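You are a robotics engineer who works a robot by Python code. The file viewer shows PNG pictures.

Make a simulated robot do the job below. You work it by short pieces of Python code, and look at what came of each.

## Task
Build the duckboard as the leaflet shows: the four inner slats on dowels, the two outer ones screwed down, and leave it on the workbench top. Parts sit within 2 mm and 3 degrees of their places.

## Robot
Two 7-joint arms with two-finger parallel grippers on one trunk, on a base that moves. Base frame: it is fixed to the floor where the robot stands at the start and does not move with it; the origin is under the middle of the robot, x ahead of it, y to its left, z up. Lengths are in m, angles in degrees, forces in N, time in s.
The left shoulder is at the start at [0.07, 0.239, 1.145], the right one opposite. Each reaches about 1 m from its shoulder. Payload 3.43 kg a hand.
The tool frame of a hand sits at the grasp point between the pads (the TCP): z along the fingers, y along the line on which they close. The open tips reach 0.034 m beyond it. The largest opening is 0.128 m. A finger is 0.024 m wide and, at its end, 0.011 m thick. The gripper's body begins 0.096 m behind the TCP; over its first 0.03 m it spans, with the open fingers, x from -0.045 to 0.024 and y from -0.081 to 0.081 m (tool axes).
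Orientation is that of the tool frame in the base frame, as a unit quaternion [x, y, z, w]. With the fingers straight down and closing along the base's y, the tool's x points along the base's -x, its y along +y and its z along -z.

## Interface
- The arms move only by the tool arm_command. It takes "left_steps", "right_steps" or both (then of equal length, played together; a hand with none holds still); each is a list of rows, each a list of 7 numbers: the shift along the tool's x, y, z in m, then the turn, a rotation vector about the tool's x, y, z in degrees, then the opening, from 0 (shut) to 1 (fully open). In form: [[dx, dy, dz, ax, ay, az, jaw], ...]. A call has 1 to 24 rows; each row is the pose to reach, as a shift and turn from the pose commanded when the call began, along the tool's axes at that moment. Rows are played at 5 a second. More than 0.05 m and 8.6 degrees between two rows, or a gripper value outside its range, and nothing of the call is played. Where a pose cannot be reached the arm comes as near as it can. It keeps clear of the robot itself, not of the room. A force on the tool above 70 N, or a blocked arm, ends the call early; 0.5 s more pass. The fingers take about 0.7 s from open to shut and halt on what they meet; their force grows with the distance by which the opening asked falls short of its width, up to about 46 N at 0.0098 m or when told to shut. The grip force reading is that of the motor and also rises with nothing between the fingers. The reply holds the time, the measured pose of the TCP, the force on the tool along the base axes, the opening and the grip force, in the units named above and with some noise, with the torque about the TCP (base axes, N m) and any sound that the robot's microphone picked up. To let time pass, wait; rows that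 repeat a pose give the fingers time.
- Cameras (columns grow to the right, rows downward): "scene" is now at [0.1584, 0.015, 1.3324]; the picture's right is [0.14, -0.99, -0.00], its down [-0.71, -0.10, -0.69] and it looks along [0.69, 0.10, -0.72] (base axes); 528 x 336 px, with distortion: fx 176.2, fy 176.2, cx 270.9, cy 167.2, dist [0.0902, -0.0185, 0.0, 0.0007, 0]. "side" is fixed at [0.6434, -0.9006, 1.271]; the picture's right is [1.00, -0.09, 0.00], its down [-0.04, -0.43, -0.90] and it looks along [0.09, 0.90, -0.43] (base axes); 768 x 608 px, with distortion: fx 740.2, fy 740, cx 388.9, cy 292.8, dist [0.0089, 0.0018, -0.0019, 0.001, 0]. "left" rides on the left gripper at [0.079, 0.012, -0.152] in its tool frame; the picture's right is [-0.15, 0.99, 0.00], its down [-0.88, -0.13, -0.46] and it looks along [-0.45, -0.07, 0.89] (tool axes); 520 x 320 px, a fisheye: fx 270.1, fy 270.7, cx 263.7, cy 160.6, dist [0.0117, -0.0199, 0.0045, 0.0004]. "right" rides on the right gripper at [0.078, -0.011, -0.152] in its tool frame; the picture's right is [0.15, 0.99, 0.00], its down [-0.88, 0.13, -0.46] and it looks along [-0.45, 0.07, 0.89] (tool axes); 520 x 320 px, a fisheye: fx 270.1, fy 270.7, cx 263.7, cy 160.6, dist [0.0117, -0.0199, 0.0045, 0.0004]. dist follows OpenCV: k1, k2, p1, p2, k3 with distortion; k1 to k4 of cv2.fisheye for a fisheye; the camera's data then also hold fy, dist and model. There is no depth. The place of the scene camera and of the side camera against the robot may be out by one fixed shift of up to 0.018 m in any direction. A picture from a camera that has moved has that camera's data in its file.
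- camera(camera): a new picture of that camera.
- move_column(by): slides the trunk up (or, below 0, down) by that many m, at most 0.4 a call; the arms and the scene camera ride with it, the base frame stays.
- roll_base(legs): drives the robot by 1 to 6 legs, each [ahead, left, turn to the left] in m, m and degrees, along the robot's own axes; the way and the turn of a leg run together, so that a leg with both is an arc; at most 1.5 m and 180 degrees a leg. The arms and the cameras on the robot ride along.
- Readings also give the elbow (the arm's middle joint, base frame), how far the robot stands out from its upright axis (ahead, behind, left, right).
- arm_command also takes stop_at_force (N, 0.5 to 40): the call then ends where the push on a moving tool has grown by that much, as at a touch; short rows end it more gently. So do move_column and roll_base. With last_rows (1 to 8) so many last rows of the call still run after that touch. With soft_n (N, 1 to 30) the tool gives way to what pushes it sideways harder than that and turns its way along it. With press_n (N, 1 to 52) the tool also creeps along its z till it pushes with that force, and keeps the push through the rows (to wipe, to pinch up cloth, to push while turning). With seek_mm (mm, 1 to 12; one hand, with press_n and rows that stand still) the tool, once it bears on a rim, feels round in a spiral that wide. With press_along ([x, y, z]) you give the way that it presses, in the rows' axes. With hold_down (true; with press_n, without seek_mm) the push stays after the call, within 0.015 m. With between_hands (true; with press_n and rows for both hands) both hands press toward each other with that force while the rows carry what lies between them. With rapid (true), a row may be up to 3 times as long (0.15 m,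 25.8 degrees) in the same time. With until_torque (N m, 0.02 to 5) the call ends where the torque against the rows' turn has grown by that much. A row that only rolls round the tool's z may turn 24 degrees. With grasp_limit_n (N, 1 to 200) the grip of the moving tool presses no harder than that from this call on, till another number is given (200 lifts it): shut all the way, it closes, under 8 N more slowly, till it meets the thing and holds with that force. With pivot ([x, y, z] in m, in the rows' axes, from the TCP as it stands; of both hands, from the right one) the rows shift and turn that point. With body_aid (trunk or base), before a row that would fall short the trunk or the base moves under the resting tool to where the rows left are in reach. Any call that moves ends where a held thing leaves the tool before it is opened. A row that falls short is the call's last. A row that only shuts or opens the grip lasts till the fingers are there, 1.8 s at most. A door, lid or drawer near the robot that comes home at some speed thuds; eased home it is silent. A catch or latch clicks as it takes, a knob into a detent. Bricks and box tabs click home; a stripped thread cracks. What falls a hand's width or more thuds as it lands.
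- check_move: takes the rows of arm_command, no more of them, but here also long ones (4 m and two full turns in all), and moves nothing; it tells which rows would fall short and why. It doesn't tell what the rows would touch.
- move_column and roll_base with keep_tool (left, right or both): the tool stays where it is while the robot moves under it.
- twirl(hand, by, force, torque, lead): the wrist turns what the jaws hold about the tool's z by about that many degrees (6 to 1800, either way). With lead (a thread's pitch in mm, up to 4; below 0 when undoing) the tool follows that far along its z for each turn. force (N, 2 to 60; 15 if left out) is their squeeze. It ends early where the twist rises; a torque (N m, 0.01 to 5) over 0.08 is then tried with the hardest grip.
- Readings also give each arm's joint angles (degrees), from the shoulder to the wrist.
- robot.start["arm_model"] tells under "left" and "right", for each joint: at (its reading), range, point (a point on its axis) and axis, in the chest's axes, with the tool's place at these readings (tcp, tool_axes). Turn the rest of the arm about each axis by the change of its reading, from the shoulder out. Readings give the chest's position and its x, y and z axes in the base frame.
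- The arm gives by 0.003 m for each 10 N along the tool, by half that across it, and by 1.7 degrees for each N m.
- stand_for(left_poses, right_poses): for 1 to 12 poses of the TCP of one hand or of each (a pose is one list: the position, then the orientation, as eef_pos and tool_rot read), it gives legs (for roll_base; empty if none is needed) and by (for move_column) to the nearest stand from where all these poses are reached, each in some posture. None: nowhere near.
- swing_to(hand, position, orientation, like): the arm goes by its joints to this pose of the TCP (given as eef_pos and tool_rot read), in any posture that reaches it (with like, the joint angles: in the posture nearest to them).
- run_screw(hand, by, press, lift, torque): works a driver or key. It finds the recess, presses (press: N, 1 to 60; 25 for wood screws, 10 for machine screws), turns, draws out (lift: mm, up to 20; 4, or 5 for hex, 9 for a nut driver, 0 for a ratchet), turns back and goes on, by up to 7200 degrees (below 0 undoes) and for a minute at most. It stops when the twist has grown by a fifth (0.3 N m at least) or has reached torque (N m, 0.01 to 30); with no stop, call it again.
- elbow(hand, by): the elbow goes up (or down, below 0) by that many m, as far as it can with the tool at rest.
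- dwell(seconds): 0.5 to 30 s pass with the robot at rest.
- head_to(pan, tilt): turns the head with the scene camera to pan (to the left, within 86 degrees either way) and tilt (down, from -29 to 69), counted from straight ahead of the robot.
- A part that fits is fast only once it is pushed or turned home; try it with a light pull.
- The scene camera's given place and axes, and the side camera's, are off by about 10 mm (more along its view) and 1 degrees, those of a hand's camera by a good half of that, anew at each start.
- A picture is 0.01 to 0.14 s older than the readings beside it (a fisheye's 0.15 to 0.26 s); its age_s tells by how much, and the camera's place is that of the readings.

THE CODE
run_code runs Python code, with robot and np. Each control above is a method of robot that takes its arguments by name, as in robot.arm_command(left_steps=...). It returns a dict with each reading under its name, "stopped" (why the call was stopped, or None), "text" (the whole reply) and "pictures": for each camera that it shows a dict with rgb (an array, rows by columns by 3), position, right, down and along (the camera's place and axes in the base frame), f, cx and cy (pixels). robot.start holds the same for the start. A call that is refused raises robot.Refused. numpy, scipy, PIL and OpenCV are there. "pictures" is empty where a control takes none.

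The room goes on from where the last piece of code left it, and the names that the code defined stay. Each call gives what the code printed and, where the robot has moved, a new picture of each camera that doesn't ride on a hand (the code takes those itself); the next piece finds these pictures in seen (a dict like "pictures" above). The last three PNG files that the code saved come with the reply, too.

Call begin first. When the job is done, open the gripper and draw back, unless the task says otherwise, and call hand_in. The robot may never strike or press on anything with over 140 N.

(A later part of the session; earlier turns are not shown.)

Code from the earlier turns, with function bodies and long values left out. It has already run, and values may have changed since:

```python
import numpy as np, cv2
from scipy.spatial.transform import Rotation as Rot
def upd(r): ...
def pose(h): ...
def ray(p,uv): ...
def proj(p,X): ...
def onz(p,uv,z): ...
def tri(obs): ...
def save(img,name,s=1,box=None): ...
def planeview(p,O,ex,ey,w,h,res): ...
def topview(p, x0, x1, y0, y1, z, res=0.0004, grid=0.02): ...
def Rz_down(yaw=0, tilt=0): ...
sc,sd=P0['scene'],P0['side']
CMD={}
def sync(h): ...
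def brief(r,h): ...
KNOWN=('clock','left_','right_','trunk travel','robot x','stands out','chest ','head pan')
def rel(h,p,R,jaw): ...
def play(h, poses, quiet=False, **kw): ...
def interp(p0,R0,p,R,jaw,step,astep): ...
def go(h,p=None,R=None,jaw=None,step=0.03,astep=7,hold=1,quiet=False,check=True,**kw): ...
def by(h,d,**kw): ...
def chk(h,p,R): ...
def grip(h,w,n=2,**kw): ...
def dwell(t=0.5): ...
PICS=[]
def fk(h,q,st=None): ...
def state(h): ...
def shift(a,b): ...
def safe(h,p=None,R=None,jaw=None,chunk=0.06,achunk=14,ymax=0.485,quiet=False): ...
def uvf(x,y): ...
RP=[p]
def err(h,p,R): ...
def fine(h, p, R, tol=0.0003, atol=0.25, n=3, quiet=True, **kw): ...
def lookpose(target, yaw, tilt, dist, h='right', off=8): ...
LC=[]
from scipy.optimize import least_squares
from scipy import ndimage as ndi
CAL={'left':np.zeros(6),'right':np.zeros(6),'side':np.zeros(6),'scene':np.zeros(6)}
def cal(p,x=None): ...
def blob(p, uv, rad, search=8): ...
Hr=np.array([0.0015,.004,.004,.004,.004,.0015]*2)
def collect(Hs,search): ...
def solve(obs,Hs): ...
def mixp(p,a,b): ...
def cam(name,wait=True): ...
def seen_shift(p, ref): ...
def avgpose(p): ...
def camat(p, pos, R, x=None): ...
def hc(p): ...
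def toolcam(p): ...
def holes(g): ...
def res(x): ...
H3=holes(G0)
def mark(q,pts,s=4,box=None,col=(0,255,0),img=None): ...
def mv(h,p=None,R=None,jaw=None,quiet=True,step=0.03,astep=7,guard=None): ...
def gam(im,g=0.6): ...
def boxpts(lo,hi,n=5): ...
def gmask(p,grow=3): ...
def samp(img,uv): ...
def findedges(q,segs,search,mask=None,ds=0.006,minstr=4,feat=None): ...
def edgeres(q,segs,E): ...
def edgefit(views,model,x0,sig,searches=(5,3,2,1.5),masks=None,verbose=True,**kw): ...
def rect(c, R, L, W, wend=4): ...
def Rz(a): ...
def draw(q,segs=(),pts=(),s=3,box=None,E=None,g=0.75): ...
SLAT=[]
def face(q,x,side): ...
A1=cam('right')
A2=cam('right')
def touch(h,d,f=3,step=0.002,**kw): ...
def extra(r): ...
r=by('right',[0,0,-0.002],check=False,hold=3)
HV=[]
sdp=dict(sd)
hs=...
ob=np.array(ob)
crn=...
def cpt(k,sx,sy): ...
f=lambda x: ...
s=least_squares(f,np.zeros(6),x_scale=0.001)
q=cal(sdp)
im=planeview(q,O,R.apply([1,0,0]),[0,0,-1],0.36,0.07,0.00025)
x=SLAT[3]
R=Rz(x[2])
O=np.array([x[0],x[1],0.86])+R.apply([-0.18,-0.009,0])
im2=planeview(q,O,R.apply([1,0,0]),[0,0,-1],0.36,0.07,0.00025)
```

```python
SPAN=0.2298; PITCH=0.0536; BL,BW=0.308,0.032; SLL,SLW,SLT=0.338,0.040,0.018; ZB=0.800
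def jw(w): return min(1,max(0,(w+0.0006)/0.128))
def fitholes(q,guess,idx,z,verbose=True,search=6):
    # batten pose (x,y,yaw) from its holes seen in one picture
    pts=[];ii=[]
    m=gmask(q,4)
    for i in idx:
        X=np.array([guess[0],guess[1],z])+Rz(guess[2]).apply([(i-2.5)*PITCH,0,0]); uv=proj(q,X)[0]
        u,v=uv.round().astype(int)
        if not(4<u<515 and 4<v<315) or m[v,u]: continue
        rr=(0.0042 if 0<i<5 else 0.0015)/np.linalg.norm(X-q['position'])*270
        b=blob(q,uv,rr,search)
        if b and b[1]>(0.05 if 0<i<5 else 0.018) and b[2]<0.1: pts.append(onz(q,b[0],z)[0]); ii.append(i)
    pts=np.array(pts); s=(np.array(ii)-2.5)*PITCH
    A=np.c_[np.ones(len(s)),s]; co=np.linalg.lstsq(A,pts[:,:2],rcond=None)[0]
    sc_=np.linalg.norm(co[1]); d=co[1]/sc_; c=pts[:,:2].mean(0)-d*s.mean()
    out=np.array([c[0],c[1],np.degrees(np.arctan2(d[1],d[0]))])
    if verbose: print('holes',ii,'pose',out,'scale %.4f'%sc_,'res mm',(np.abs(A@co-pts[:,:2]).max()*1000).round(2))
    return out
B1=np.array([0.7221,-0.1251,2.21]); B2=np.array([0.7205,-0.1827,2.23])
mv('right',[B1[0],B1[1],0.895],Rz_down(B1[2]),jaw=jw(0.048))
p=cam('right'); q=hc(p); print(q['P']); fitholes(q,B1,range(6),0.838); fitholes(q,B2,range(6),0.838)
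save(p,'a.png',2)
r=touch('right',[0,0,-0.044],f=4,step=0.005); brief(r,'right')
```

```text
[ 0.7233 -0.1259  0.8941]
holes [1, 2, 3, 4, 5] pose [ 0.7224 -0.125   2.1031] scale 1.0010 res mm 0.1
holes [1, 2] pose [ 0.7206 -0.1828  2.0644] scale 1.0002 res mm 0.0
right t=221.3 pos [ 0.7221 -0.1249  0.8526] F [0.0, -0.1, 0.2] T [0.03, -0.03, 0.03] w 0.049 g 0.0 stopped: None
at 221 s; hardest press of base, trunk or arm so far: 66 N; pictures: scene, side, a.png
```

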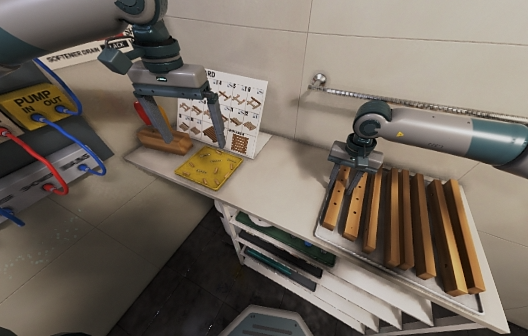

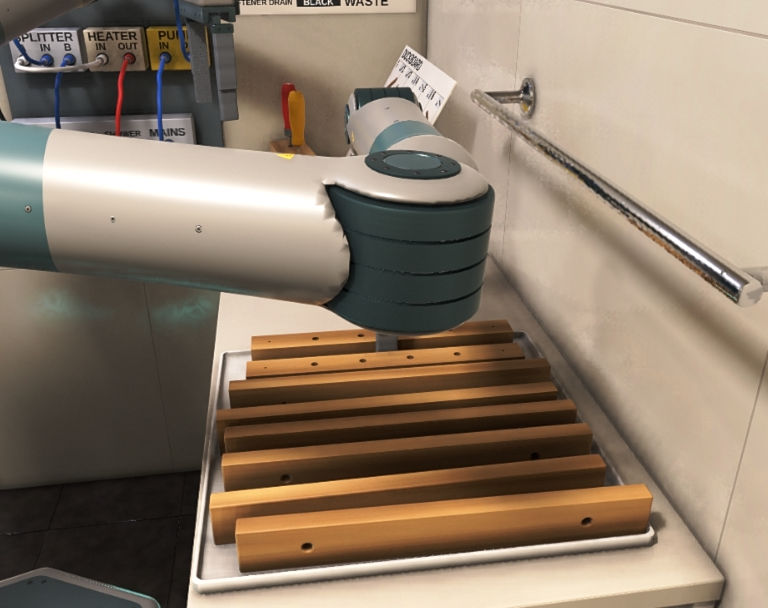

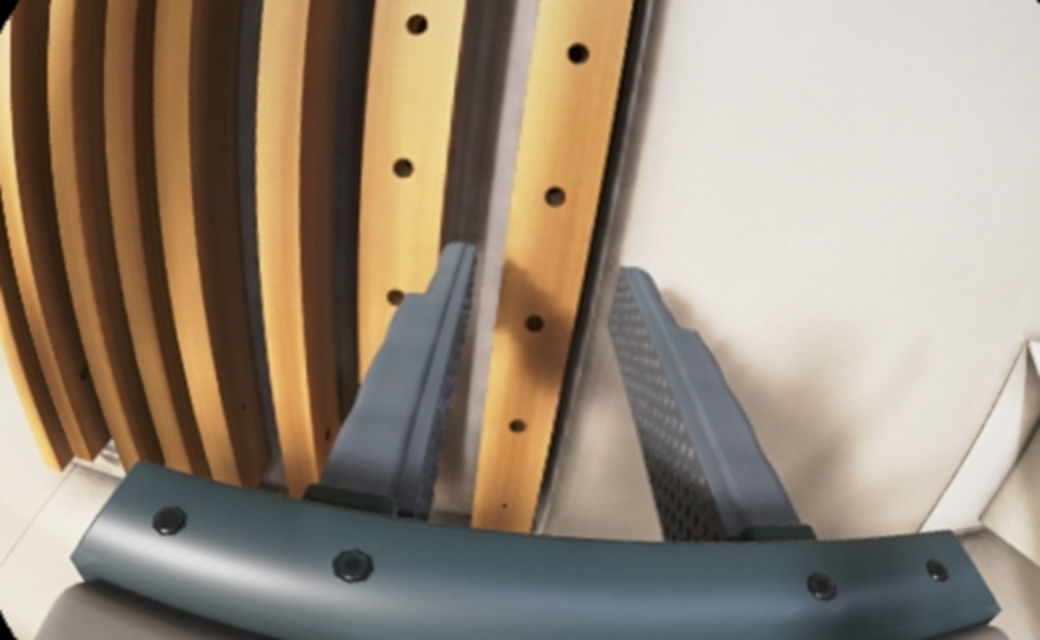

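```python
r=grip('right',0,n=3)
r=by('right',[0,0,0.06],step=0.015,hold=2); print(r.get('right_mean force'))
r=upd(robot.elbow(hand='left',by=0.12)); extra(r); state('left')
sync('left')
mv('left',[0.60,0.34,1.05],Rz_down(10,0),quiet=False)
p=cam('right'); save(p,'a.png',2)
def inhand_holes(p,zt,guess=(0,0,180)):
    # a picture seen from a tool frame turned so that z is up
    q=camat(p,np.zeros(3),Rz_down(0)); return q
q=inhand_holes(p,0); 
for z in (-0.0135,-0.0145): print(fitholes(q,[0,0,0],range(6),z))
```

```text
right t=222.3 pos [ 0.7219 -0.1247  0.8525] F [0.6, 0.0, -0.6] T [-0.02, 0.05, -0.02] w 0.0314 g 46.9 stopped: None
right t=223.7 pos [ 0.7215 -0.124   0.91  ] F [-1.3, 0.4, -1.6] T [-0.04, -0.02, 0.02] w 0.0314 g 46.3 stopped: None
[-0.08, -0.39, -1.64]
left elbow [0.2287, 0.4463, 1.3348] q [133.8, 45.8, -117.8, 118.8, 118.3, -81.6, 63.8] chest [0.1404, -0.1547, 1.1219] base [0.1345, -0.1576, 21.5]
left [0.6005 0.3398 1.0515] err [-0.0005  0.0002 -0.0015] [-0.3225 -0.2583 -0.0983]
left elbow [0.2751, 0.4481, 1.3009] q [124.3, 42.9, -116.6, 95.6, 113.7, -86.3, 34.4] chest [0.1395, -0.1535, 1.1231] base [0.1345, -0.1576, 21.5]
holes [1, 2, 3, 4] pose [-0.0004  0.0004  0.0881] scale 0.9979 res mm 0.07
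[-0.0004  0.0004  0.0881]
holes [1, 2, 3, 4] pose [0.0001 0.0005 0.0881] scale 1.0043 res mm 0.07
[0.0001 0.0005 0.0881]
at 230 s; hardest press of base, trunk or arm so far: 66 N; pictures: scene, side, a.png
```

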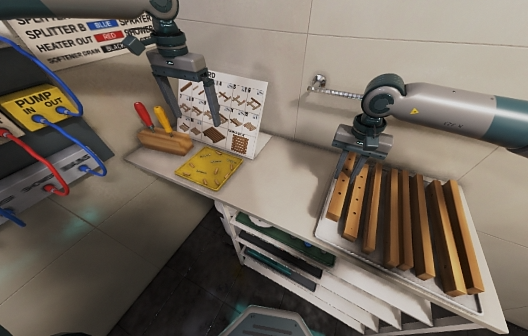

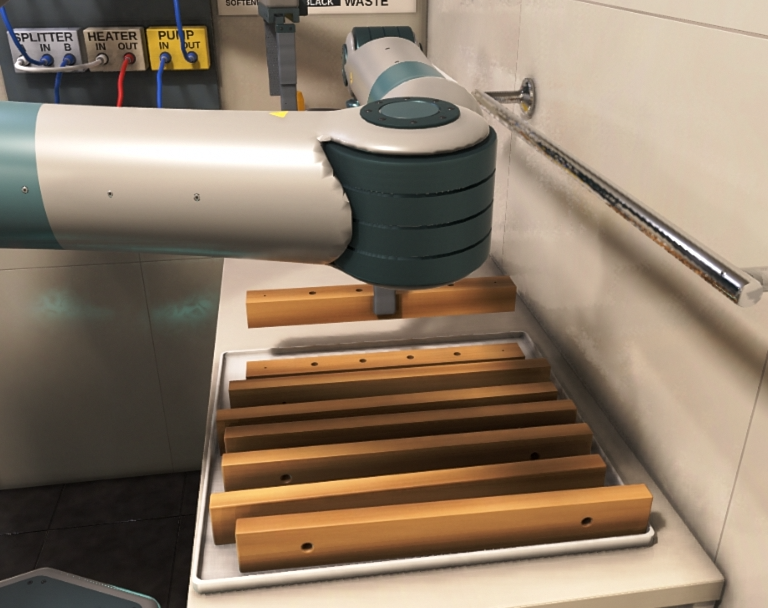

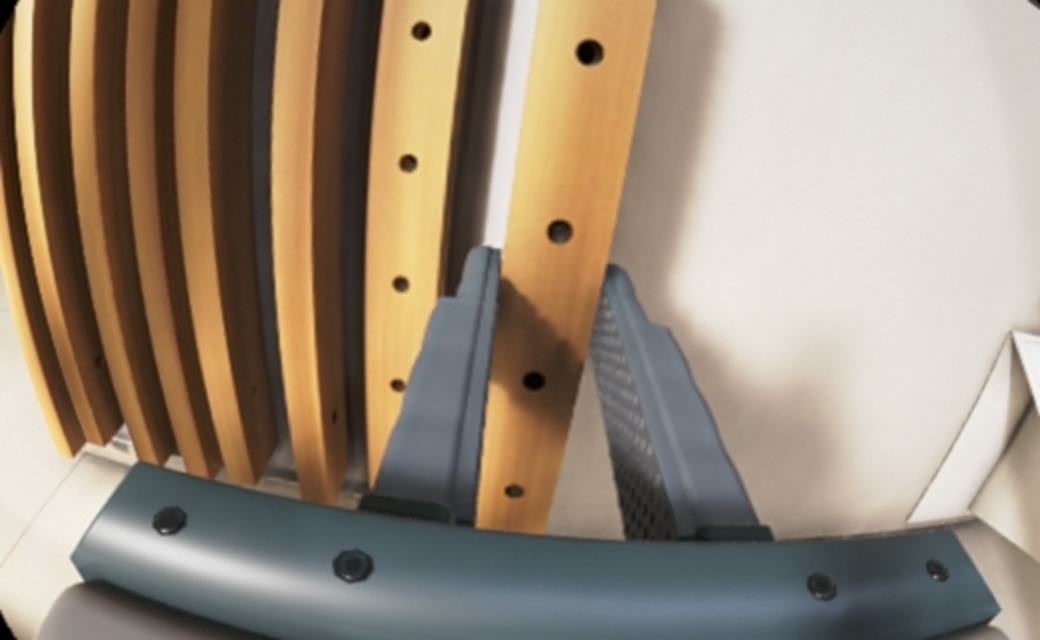

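```python
YAW=3.0
BF=np.array([0.760,0.070]); BN=BF-SPAN*np.array([np.cos(np.radians(YAW)),np.sin(np.radians(YAW))]); print(BN)
mv('right',[0.68,0.0,0.915])
mv('right',R=Rz_down(YAW-90))
mv('right',[BF[0],BF[1],0.90]); mv('right',[BF[0],BF[1],0.868])
p=cam('right'); print(hc(p)['P']); 
r=touch('right',[0,0,-0.03],f=4,step=0.003); brief(r,'right')
r=dwell(0.5); print(r['right_mean force'])
```

```text
[0.5305 0.058 ]
[0.76   0.0702 0.8691]
  >> stopped in row 10 (right hand): force
right t=240.2 pos [0.7595 0.0705 0.8454] F [0.7, 0.2, -2.0] T [0.08, -0.01, -0.05] w 0.0314 g 46.3 stopped: stopped in row 10 (right hand): the force on the tool changed by as much as was asked; the commanded pose now lies on the row's line, as far along as the tool got
[0.45, 0.28, -2.03]
at 241 s; hardest press of base, trunk or arm so far: 66 N; pictures: scene, side
```

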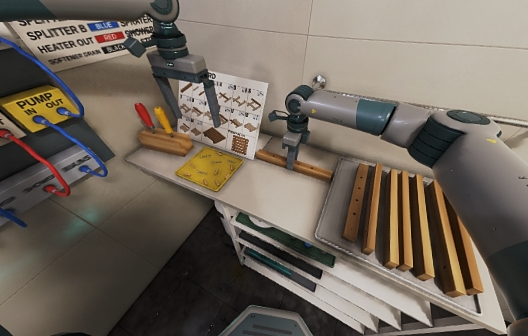

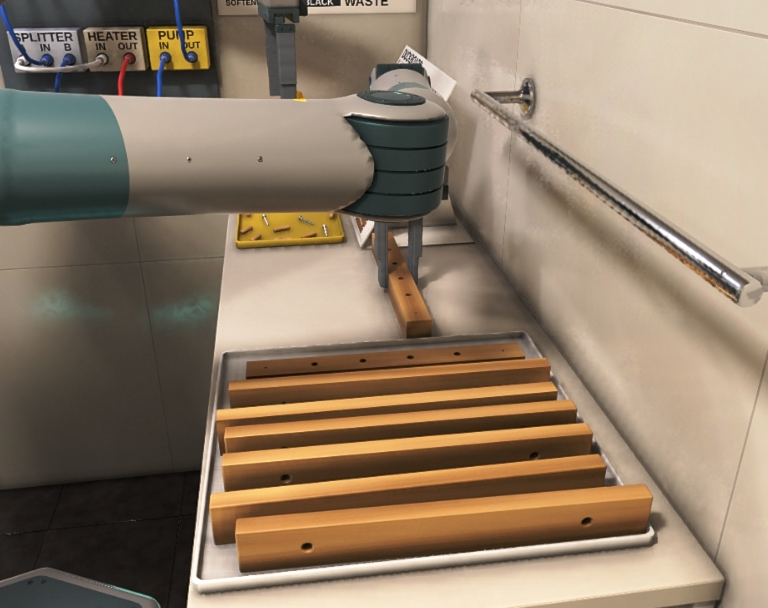

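```python
r=by('right',[0,0,-0.001],hold=2,check=False); print(r['right_mean force'])
grip('right',0.05,n=3)
by('right',[0,0,0.06],step=0.02)
F1=cam('right'); mv('right',[0.76,0.10,0.96]); F2=cam('right')
ZT=0.8305
for p in (F1,F2): fitholes(hc(p),[BF[0],BF[1],93],range(6),ZT)
save(F2,'a.png',2)
mv('right',[0.70,-0.05,0.94],Rz_down(2.2))
mv('right',[B2[0],B2[1],0.90],Rz_down(2.2),jaw=jw(0.046)); p=cam('right'); fitholes(hc(p),B2,range(6),0.838); print(hc(p)['P'])
```

```text
right t=242.0 pos [0.7596 0.0704 0.8453] F [0.4, 0.8, 1.4] T [0.01, -0.01, 0.0] w 0.0314 g 46.0 stopped: None
[0.26, 0.31, -1.01]
right t=243.3 pos [0.7604 0.0696 0.8459] F [0.2, 0.4, 0.5] T [0.0, 0.01, 0.02] w 0.0505 g 0.1 stopped: None
right t=244.4 pos [0.7603 0.0675 0.9038] F [0.1, 0.6, 0.7] T [0.0, 0.03, 0.0] w 0.0505 g 0.1 stopped: None
holes [0, 1, 2, 3, 4] pose [ 0.7616  0.0691 93.4625] scale 1.0050 res mm 0.11
holes [0, 1, 2, 3, 4, 5] pose [ 0.7608  0.0694 93.4619] scale 1.0067 res mm 0.06
holes [1, 2, 3, 4, 5] pose [ 0.721  -0.1831  2.22  ] scale 1.0007 res mm 0.18
[ 0.7214 -0.1847  0.9021]
at 252 s; hardest press of base, trunk or arm so far: 66 N; pictures: scene, side, a.png
```

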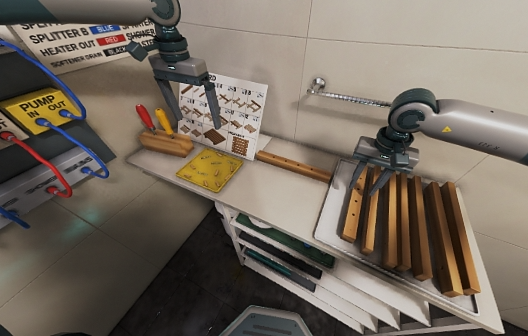

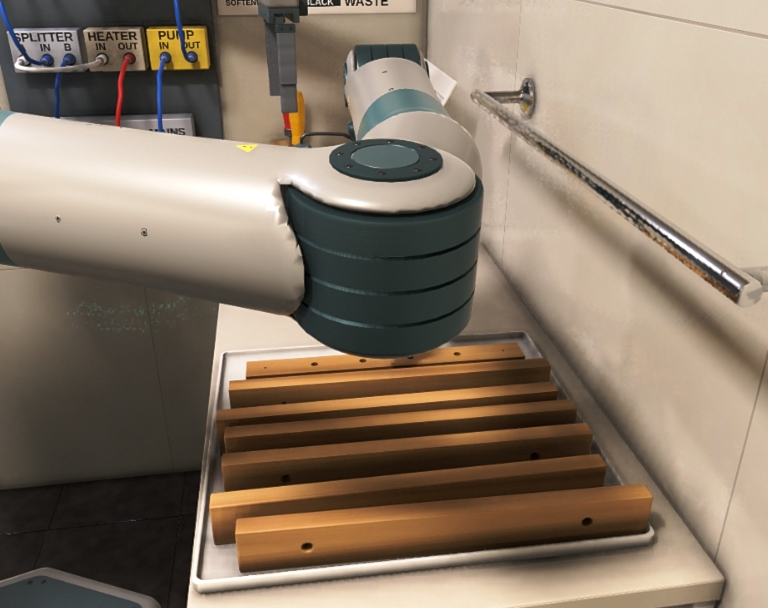

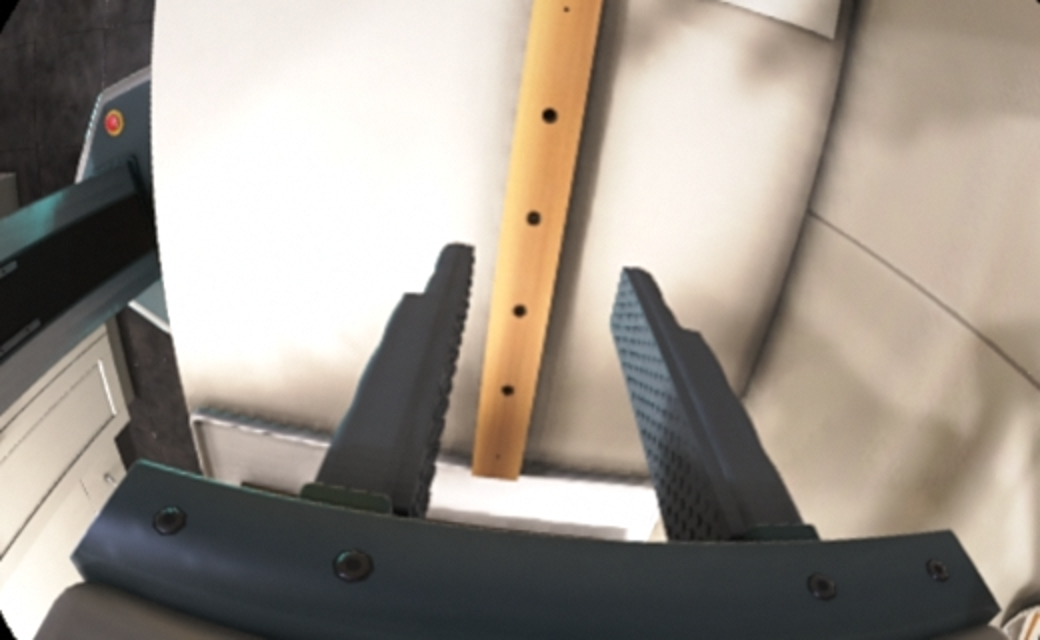

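```python
ZT=0.832
FF=np.mean([fitholes(hc(p),[BF[0],BF[1],93],range(6),ZT) for p in (F1,F2)],0)
def est(h,p=None,w=0.6):
    # pull the tracked pose toward what the readings of a fresh picture say
    q=hc(p if p is not None else cam(h)); P,R=CMD[h]
    CMD[h]=(P+(q['P']-P)*w, R*Rot.from_rotvec((R.inv()*q['R']).as_rotvec()*w)); return q
est('right',p)
go('right',[0.7207,-0.1827,0.88],Rz_down(2.22),jaw=jw(0.043),quiet=True)
r=touch('right',[0,0,-0.028],f=4,step=0.005); brief(r,'right')
assert not r['stopped']
grip('right',0,n=3)
r=by('right',[0,0,0.063],step=0.015,hold=2)
p=cam('right'); IH=fitholes(inhand_holes(p,0),[0,0,0],range(6),-0.014)
YAW=FF[2]-90; BF=FF[:2]; BN=BF-SPAN*np.array([np.cos(np.radians(YAW)),np.sin(np.radians(YAW))]); print(BN,YAW)
mv('right',[0.62,-0.02,0.915])
mv('right',R=Rz_down(YAW-90))
mv('right',[BN[0],BN[1],0.90]); mv('right',[BN[0],BN[1],0.85])
p=cam('right'); q=est('right',p); print(q['P']); save(p,'a.png',2)
print(fitholes(q,[BN[0],BN[1],93],range(6),q['P'][2]-0.014)); print(fitholes(q,FF,range(6),ZT))
```

```text
holes [0, 1, 2, 3, 4] pose [ 0.7614  0.0698 93.4624] scale 0.9979 res mm 0.11
holes [0, 1, 2, 3, 4] pose [ 0.7607  0.0699 93.466 ] scale 1.0009 res mm 0.04
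right t=254.8 pos [ 0.7211 -0.1808  0.8506] F [0.0, -0.1, -0.2] T [-0.03, -0.03, 0.01] w 0.0433 g 0.2 stopped: None
right t=255.8 pos [ 0.7211 -0.181   0.8505] F [0.1, 0.8, 0.2] T [0.07, -0.08, -0.01] w 0.0312 g 45.8 stopped: None
right t=257.3 pos [ 0.7198 -0.181   0.915 ] F [0.0, 0.4, -1.9] T [0.0, 0.01, 0.0] w 0.0312 g 46.2 stopped: None
holes [1, 2, 3, 4] pose [0.0007 0.0006 0.1026] scale 1.0070 res mm 0.17
[0.5317 0.056 ] 3.464211231279336
[0.5317 0.057  0.8486]
holes [1, 2, 3, 4] pose [ 0.5322  0.0559 93.7009] scale 1.0078 res mm 0.4
[ 0.5322  0.0559 93.7009]
holes [1, 2] pose [ 0.7618  0.0687 93.6822] scale 1.0065 res mm 0.0
[ 0.7618  0.0687 93.6822]
at 267 s; hardest press of base, trunk or arm so far: 66 N; pictures: scene, side, a.png
```

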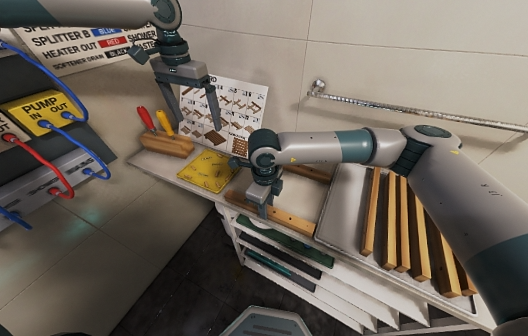

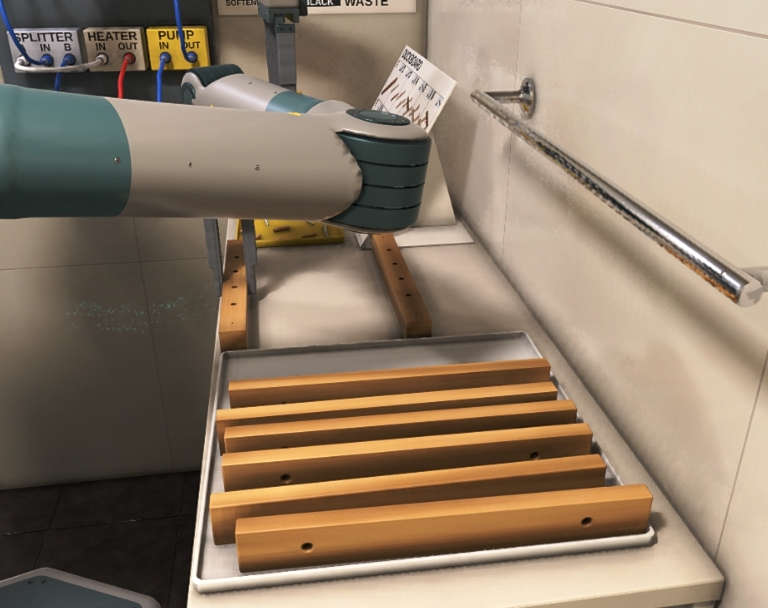

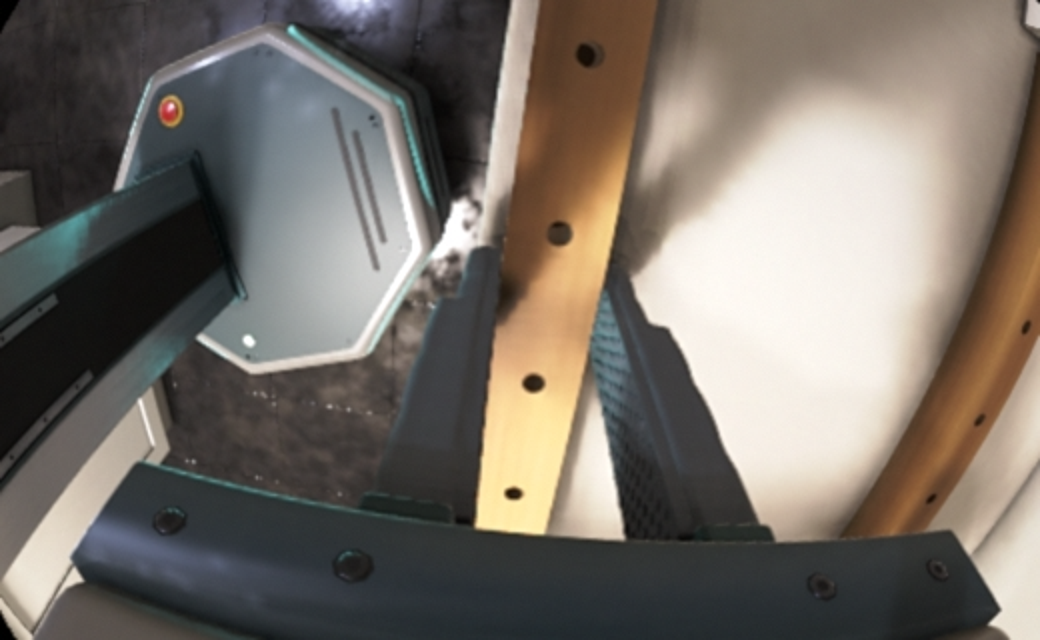

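```python
r=touch('right',[0,0,-0.008],f=3,step=0.001); brief(r,'right')
r=by('right',[0,0,-0.001],hold=2,check=False); print(r['right_mean force'])
grip('right',0.05,n=3)
by('right',[0,0,0.06],step=0.02)
def both(q,verbose=True):
    a=fitholes(q,[*BN,YAW+90],range(6),ZT,verbose); b=fitholes(q,[*BF,YAW+90],range(6),ZT,verbose)
    d=Rz(-(a[2]+b[2])/2+90).apply([*(b[:2]-a[:2]),0]); print('span %.2f shear %.2f dyaw %.2f'%(d[0]*1000,d[1]*1000,b[2]-a[2])); return a,b
mv('right',[0.645,0.08,0.97],jaw=0.4); G1=cam('right'); both(hc(G1))
mv('right',[0.645,0.10,0.95],jaw=0.2); G2=cam('right'); both(hc(G2))
mv('right',[0.60,0.06,1.0],Rz_down(YAW),jaw=0.2); G3=cam('right'); both(hc(G3))
save(np.vstack([G1['rgb'],G3['rgb']]),'a.png',2)
```

```text
>> stopped in row 7 (right hand): force
right t=268.6 pos [0.5323 0.0567 0.8455] F [-0.2, -0.1, -0.9] T [0.12, 0.02, -0.01] w 0.0312 g 46.1 stopped: stopped in row 7 (right hand): the force on the tool changed by as much as was asked; the commanded pose now lies on the row's line, as far along as the tool got
right t=269.4 pos [0.5314 0.0558 0.8455] F [-0.3, -0.9, -0.4] T [0.24, 0.06, -0.01] w 0.0312 g 46.2 stopped: None
[0.25, 0.18, -0.26]
right t=270.4 pos [0.5313 0.0569 0.8445] F [-0.9, 1.1, -0.1] T [0.02, -0.01, -0.01] w 0.0506 g 0.1 stopped: None
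right t=271.5 pos [0.5306 0.0586 0.9044] F [-0.4, -0.8, -0.4] T [-0.02, -0.01, 0.04] w 0.0506 g 0.0 stopped: None
holes [1, 2, 3, 4] pose [ 0.533   0.0575 93.4847] scale 0.9940 res mm 0.05
holes [2, 3, 4, 5] pose [ 0.7616  0.0701 93.4337] scale 0.9977 res mm 0.09
span 228.97 shear -1.19 dyaw -0.05
holes [0, 1, 2, 3, 4] pose [ 0.5311  0.0571 93.5007] scale 0.9989 res mm 0.11
holes [2, 3, 4, 5] pose [ 0.76    0.0702 93.4733] scale 0.9975 res mm 0.11
span 229.34 shear -0.86 dyaw -0.03
holes [0, 1, 2, 3, 4, 5] pose [ 0.5322  0.057  93.5615] scale 1.0008 res mm 0.27
holes [0, 3] pose [ 0.7619  0.0696 93.5571] scale 0.9995 res mm 0.0
span 230.09 shear -1.68 dyaw -0.00
at 279 s; hardest press of base, trunk or arm so far: 66 N; pictures: scene, side, a.png
```

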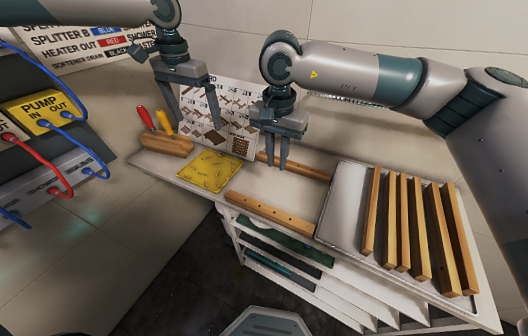

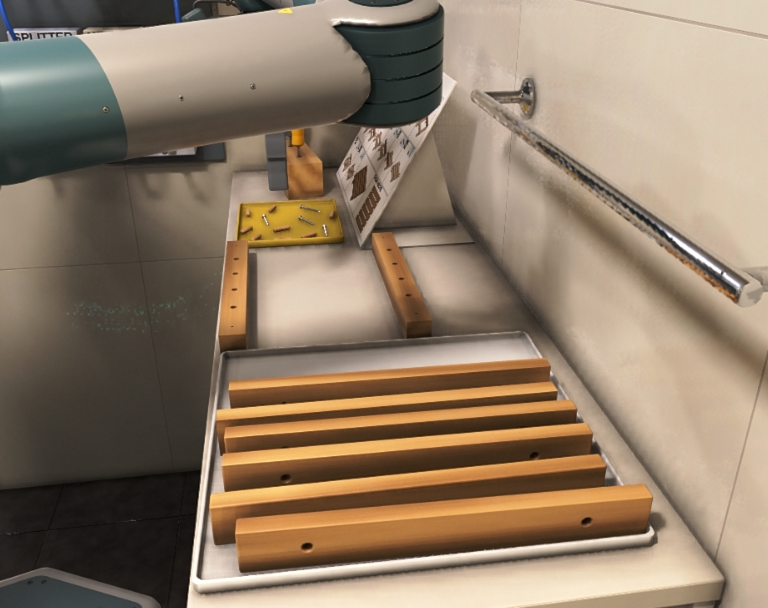

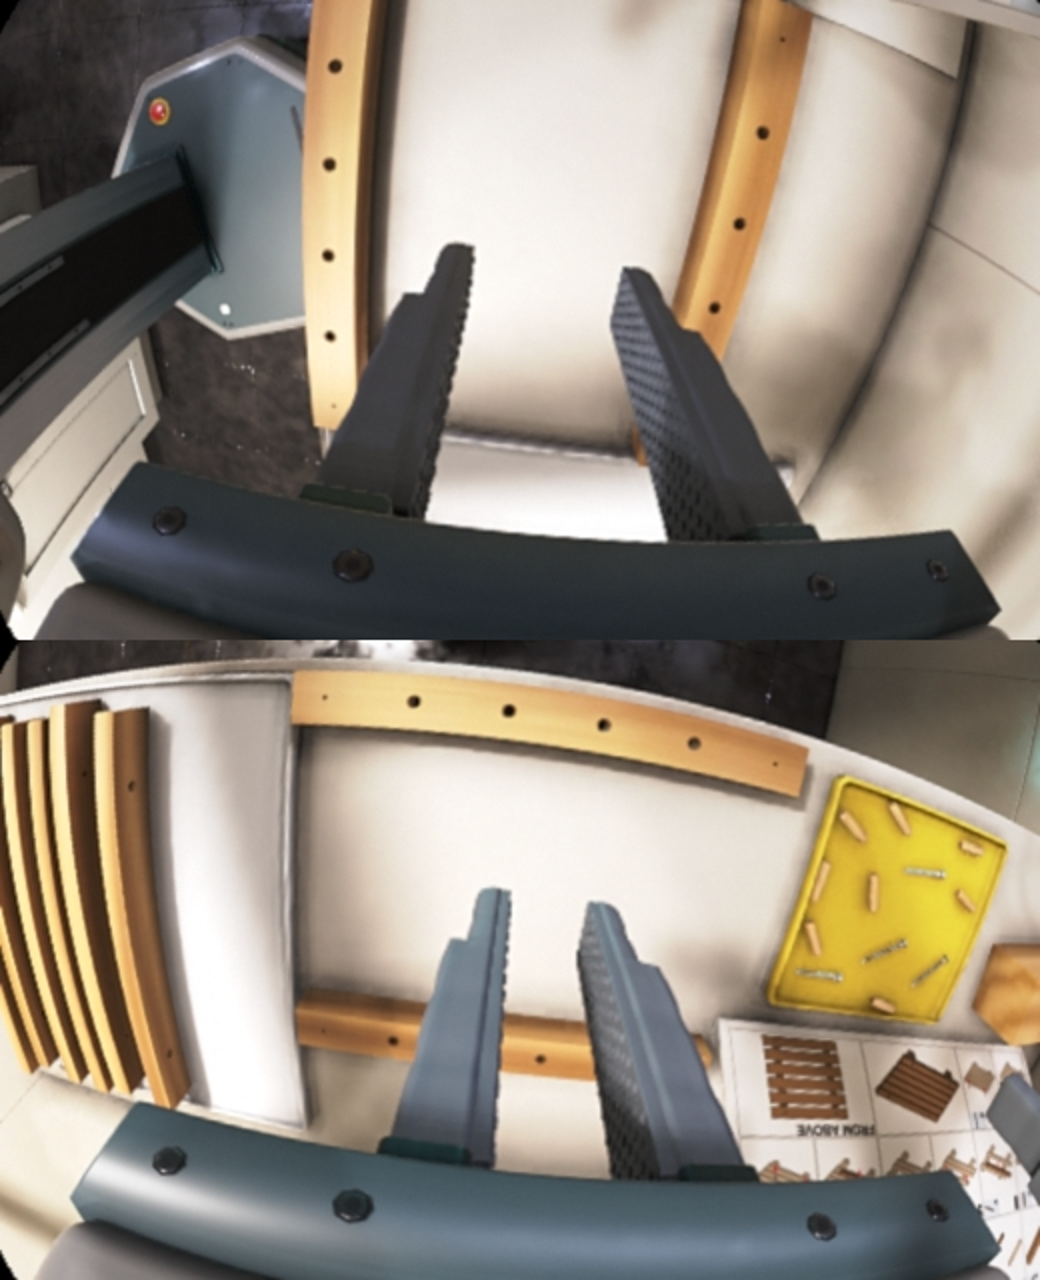

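```python
mv('right',[0.62,-0.12,1.02],Rz_down(YAW))
mv('left',[0.62,0.345,0.93],Rz_down(3,0),quiet=False); Y1=cam('left')
mv('left',[0.58,0.345,0.88],Rz_down(3,0),quiet=False); Y2=cam('left')
mv('left',[0.63,0.345,0.88],Rz_down(3,0),quiet=False); Y3=cam('left')
save(topview(hc(Y1),0.49,0.71,0.24,0.47,0.808,0.0002),'a.png')
save(np.vstack([Y2['rgb'][:230,100:440],Y3['rgb'][:230,100:440]]),'b.png',3)
```

```text
left [0.6191 0.3456 0.9315] err [ 0.0009 -0.0006 -0.0015] [-0.3405 -0.1235  0.1358]
left elbow [0.3105, 0.4608, 1.2505] q [111.8, 42.5, -118.9, 96.4, 104.4, -75.2, 29.2] chest [0.1395, -0.1548, 1.139] base [0.1345, -0.1576, 21.5]
left [0.5795 0.3458 0.8799] err [ 0.0005 -0.0008  0.0001] [-0.223  -0.235   0.1358]
left elbow [0.2831, 0.4747, 1.2271] q [109.7, 46.5, -121.9, 104.0, 99.0, -70.5, 33.4] chest [0.1395, -0.1548, 1.1386] base [0.1345, -0.1576, 21.5]
left [0.6306 0.3446 0.8789] err [-0.0006  0.0004  0.0011] [-0.1205  0.226   0.0213]
left elbow [0.3237, 0.4582, 1.2261] q [107.0, 41.0, -120.2, 94.4, 101.7, -70.3, 29.3] chest [0.1399, -0.1548, 1.1391] base [0.1345, -0.1576, 21.5]
at 289 s; hardest press of base, trunk or arm so far: 66 N; pictures: scene, side, a.png, b.png
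```

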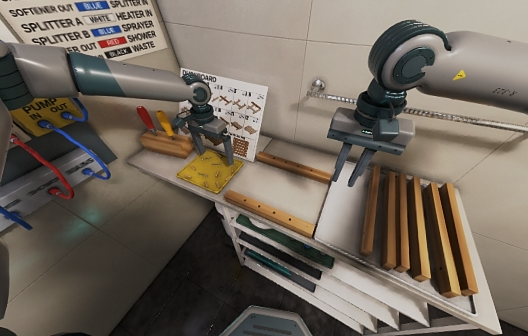

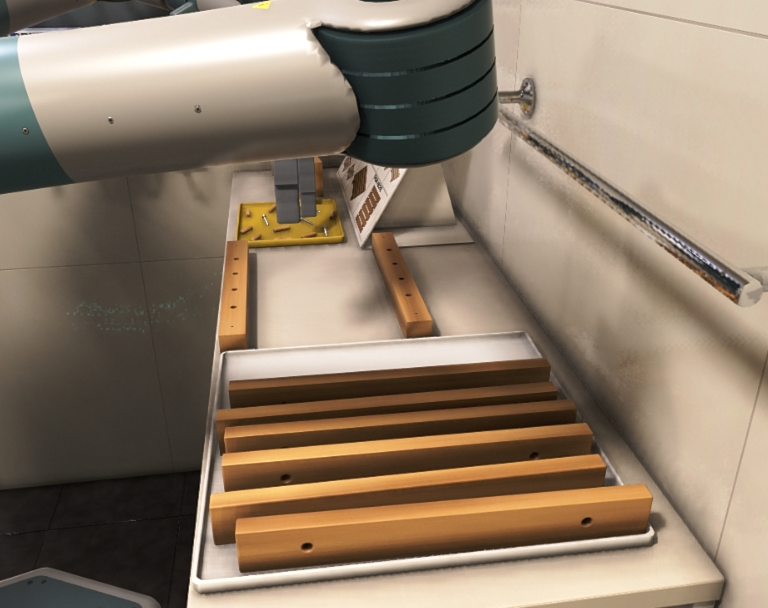

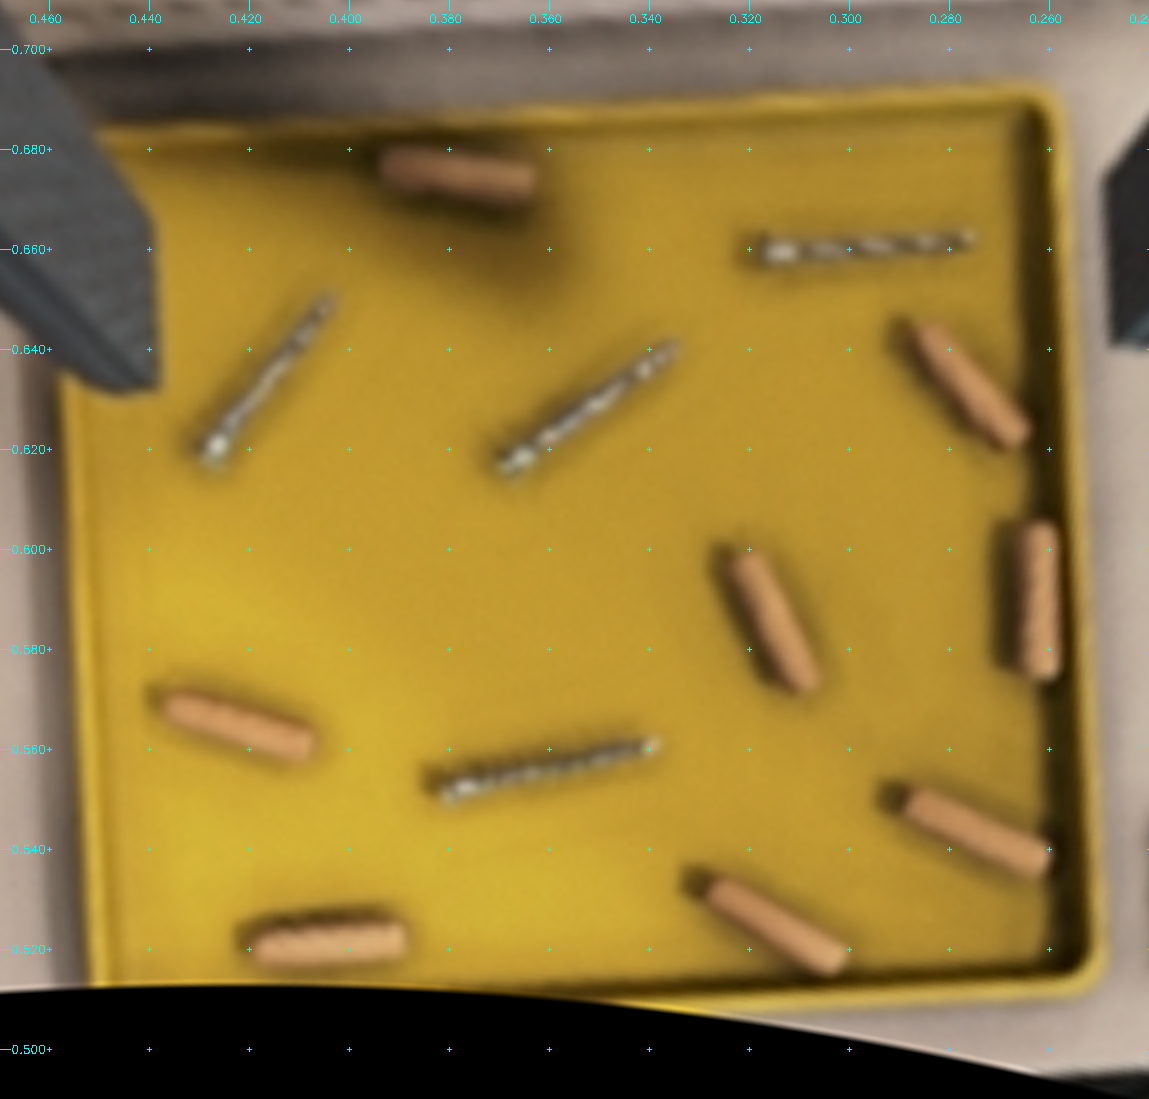

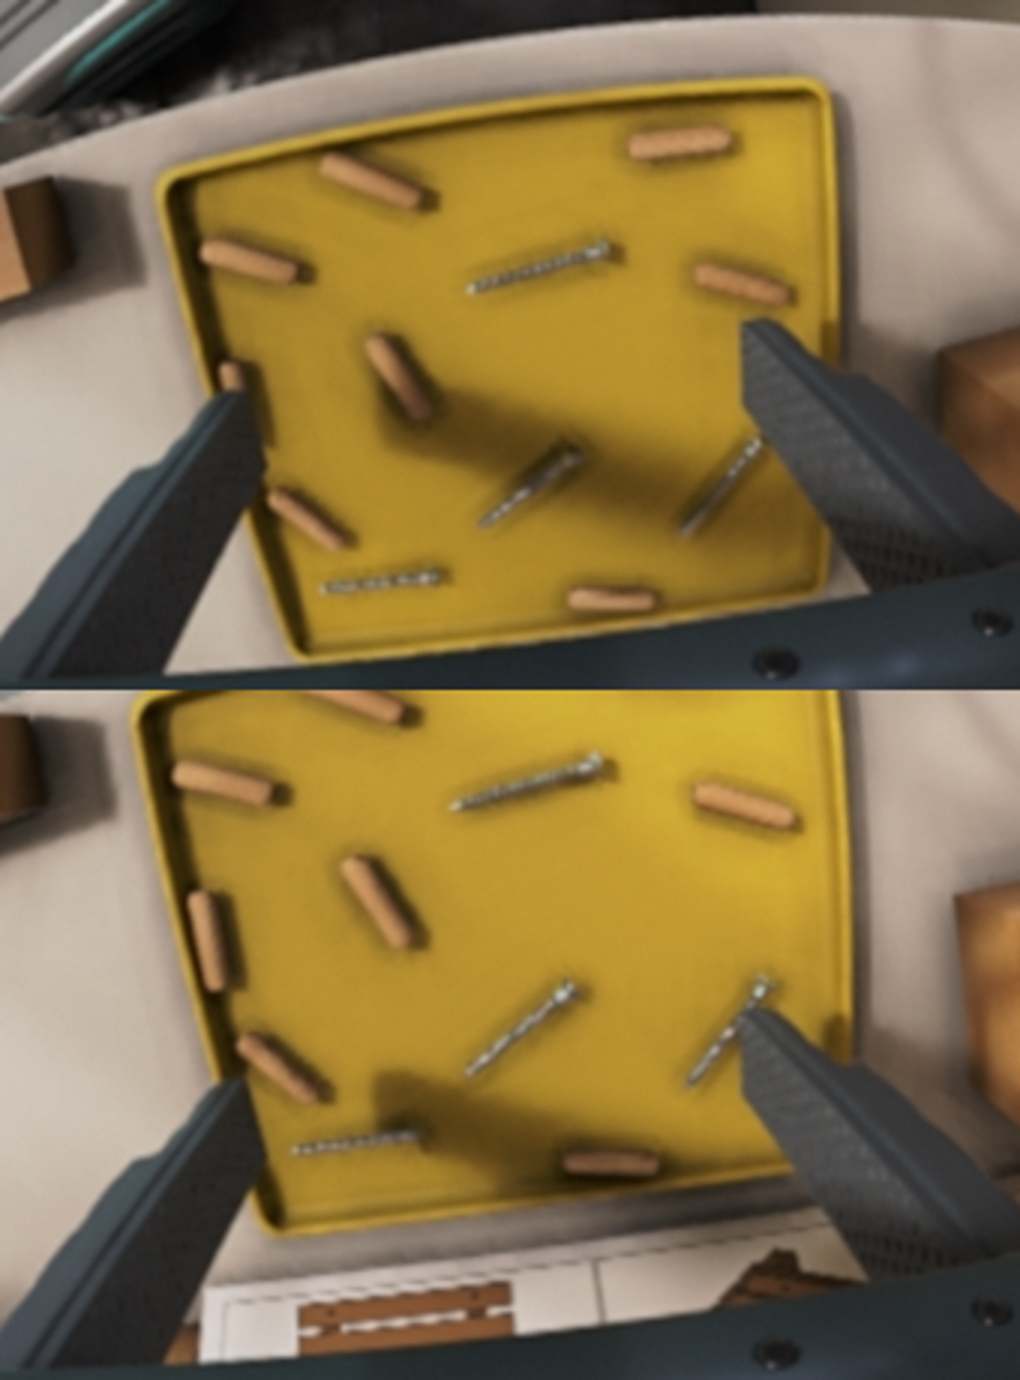

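```python
def dowel_at(q,c,z,rad=0.024,show=None):
    res=0.0002; n=int(2*rad/res)
    im=topview(q,c[0]-rad,c[0]+rad,c[1]-rad,c[1]+rad,z,res,0).astype(float)
    R_,G_,B_=im[...,0],im[...,1],im[...,2]
    f=((R_-G_)-0.62*(G_-B_))/(R_+30)
    f=ndi.gaussian_filter(f,2)
    m0=f[im.shape[0]//2-12:im.shape[0]//2+12,im.shape[1]//2-12:im.shape[1]//2+12].max(); bg=np.median(f)
    m=f>(m0*0.45+bg*0.55); m=ndi.binary_opening(m,iterations=5)
    lab,k=ndi.label(m); cs=ndi.center_of_mass(m,lab,range(1,k+1)); ar=ndi.sum(m,lab,range(1,k+1))
    j=np.argmin([np.hypot(a-n/2,b-n/2)+(1000 if s<1500 else 0) for (a,b),s in zip(cs,ar)]); rr,cc=np.where(lab==j+1)
    P=np.c_[c[0]+rad-(rr+.5)*res,c[1]+rad-(cc+.5)*res]; mu=P.mean(0); w,v=np.linalg.eigh(np.cov(P.T)); d=v[:,1]
    ang=np.degrees(np.arctan2(d[1],d[0])); ang=(ang+45)%180-45
    if show is not None:
        I=im.astype(np.uint8).copy(); cn,_=cv2.findContours((lab==j+1).astype(np.uint8),0,1); cv2.drawContours(I,cn,-1,(0,255,0),1); show.append(I)
    return np.array([mu[0],mu[1],ang]),np.sqrt(12*w[::-1])
DW=[(0.5855,0.3147),(0.5645,0.422),(0.521,0.404),(0.5245,0.3145),(0.5435,0.2745),(0.59,0.2615),(0.633,0.276),(0.675,0.378)]
sh=[];DP=[]
for c in DW:
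    d,sz=dowel_at(hc(Y1),c,0.809,show=sh); print(d,sz); DP.append(d)
save(np.vstack([np.hstack([s[:239,:239] for s in sh[:4]]),np.hstack([s[:239,:239] for s in sh[4:]])]),'a.png')
mv('left',[0.592,0.375,0.87],Rz_down(3),jaw=0.06); mv('left',[0.592,0.375,0.85])
r=touch('left',[0,0,-0.02]); r=dwell(0.5); print(r['left_eef_pos'],r['left_mean force'])
r=by('left',[0,0,-0.0015],check=False,hold=3); print(r['left_mean force'],hc(cam('left'))['P'])
by('left',[0,0,0.04])
def Rx(a): return Rot.from_euler('x',a,degrees=True)
HO=np.array([0.60,0.06,1.0])
print(chk('left',HO+[0,0.02,0.02],Rz_down(90,-45)))
print(chk('right',HO+[0,-0.04,0.04],Rx(45)*Rz_down(0)))
```

```text
[ 0.5854  0.3157 26.5764] [0.0296 0.0101]
[ 0.5651  0.4219 73.4601] [0.0307 0.0094]
[ 0.5217  0.4047 94.861 ] [0.0287 0.0093]
[ 0.5245  0.3151 57.8167] [0.0307 0.0091]
[ 0.5433  0.2743 66.8154] [0.0328 0.0091]
[0.5902 0.2625 0.6555] [0.0301 0.0102]
[ 0.6319  0.2763 44.9454] [0.0306 0.01  ]
[ 0.6747  0.3783 81.7572] [0.0295 0.0094]
  >> stopped in row 8 (left hand): force
[0.5911, 0.3744, 0.8394] [-0.71, 0.19, 1.11]
left t=295.2 pos [0.5911 0.3742 0.8394] F [-1.6, 1.2, 2.6] T [0.03, 0.04, 0.01] w 0.0079 g 0.1 stopped: None
[-0.84, 1.36, 2.16] [0.5916 0.3746 0.8399]
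left t=296.9 pos [0.5921 0.3749 0.8802] F [-0.5, -0.4, 0.4] T [0.01, 0.03, -0.03] w 0.008 g 0.2 stopped: None
every row is in reach
every row is in reach
at 297 s; hardest press of base, trunk or arm so far: 66 N; pictures: scene, side, a.png
```

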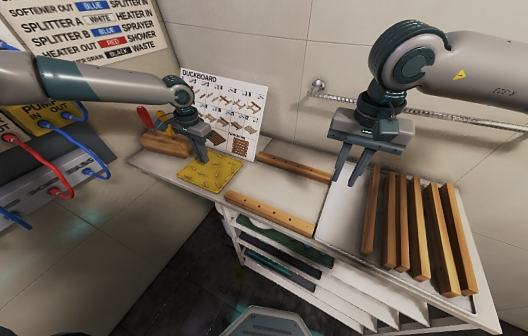

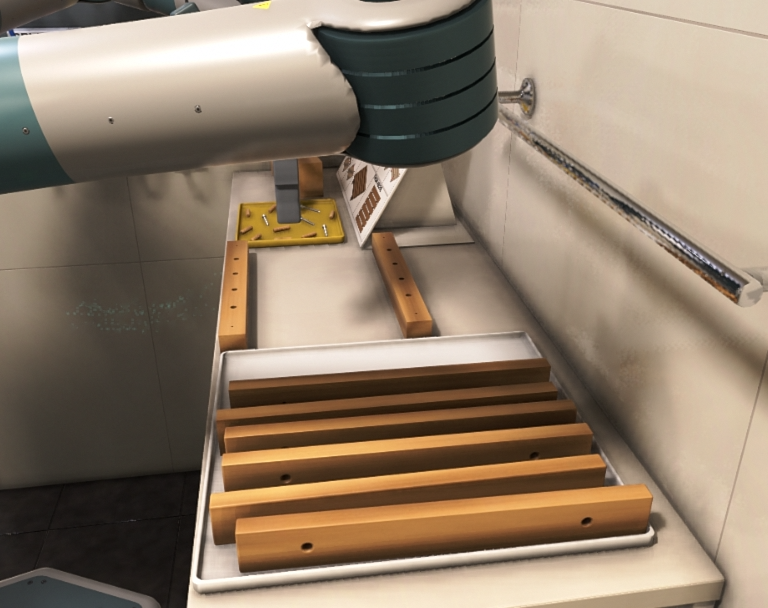

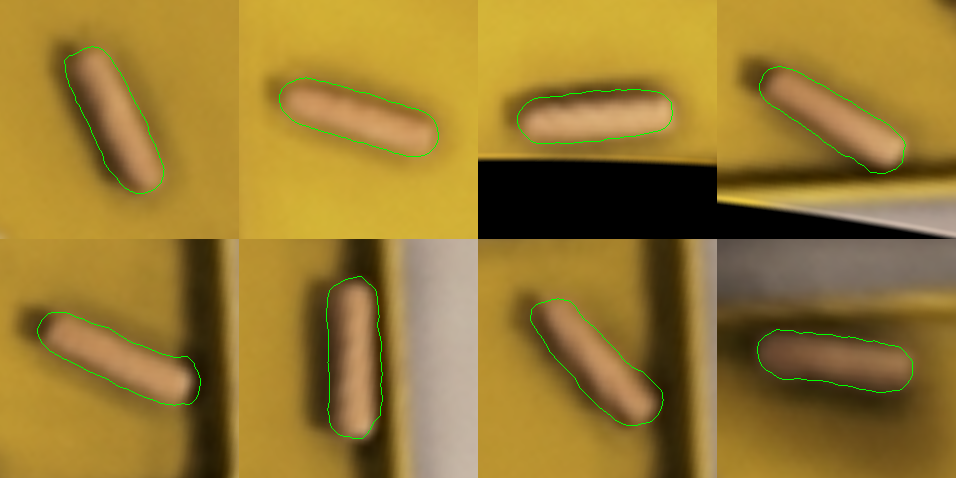

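```python
def fw(a): return np.array([np.cos(np.radians(a)),np.sin(np.radians(a)),0])
def zoom(q,X,half=45,s=5,pts=(),segs=()):
    u,v=proj(q,X)[0]; return draw(q,segs,pts,s,(u-half*1.3,v-half,int(u-half*1.3)+int(half*2.6),int(v-half)+2*half))
def over_dowel(d,yaw,off=0.012,w=0.022,z=0.862,refine=True):
    P=np.r_[d[:2],z]+fw(yaw)*off
    if np.linalg.norm(CMD['left'][0][:2]-P[:2])>0.02 or (CMD['left'][1].inv()*Rz_down(yaw)).magnitude()>0.2:
        mv('left',[P[0],P[1],max(z,0.885)],Rz_down(yaw),jaw=jw(w))
    mv('left',P,Rz_down(yaw),jaw=jw(w),guard=False)
    q=est('left',w=1.0); sh=[]
    if refine:
        d2,sz=dowel_at(q,d[:2],0.810,show=sh); print('dowel',d2,sz,'hand',q['P'])
    else: d2=d
    save(zoom(q,np.r_[d2[:2],0.81],pts=[np.r_[d2[:2],0.81]+fw(d2[2])*t for t in(-0.015,0,0.015)]),'a.png')
    return d2
def down_close(P,R,lim=30,lift=0.06):
    go('left',[P[0],P[1],0.849],R,check=False,quiet=True,step=0.01)
    r=touch('left',[0,0,-0.012],f=2.5,step=0.002); z=pose('left')[0][2]; print('floor at',z,r['stopped'] is not None)
    if z>0.8425: raise RuntimeError('stood on something')
    go('left',CMD['left'][0]+[0,0,0.0004],check=False,quiet=True,hold=0)
    r=grip('left',0,n=3,grasp_limit_n=lim)
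    r=by('left',[0,0,lift],step=0.012,check=False)
    return r
d=over_dowel(DP[0],DP[0][2])
```

```text
dowel [ 0.586   0.3157 25.2506] [0.0303 0.0089] hand [0.5971 0.3216 0.8603]
at 300 s; hardest press of base, trunk or arm so far: 66 N; pictures: scene, side, a.png
```

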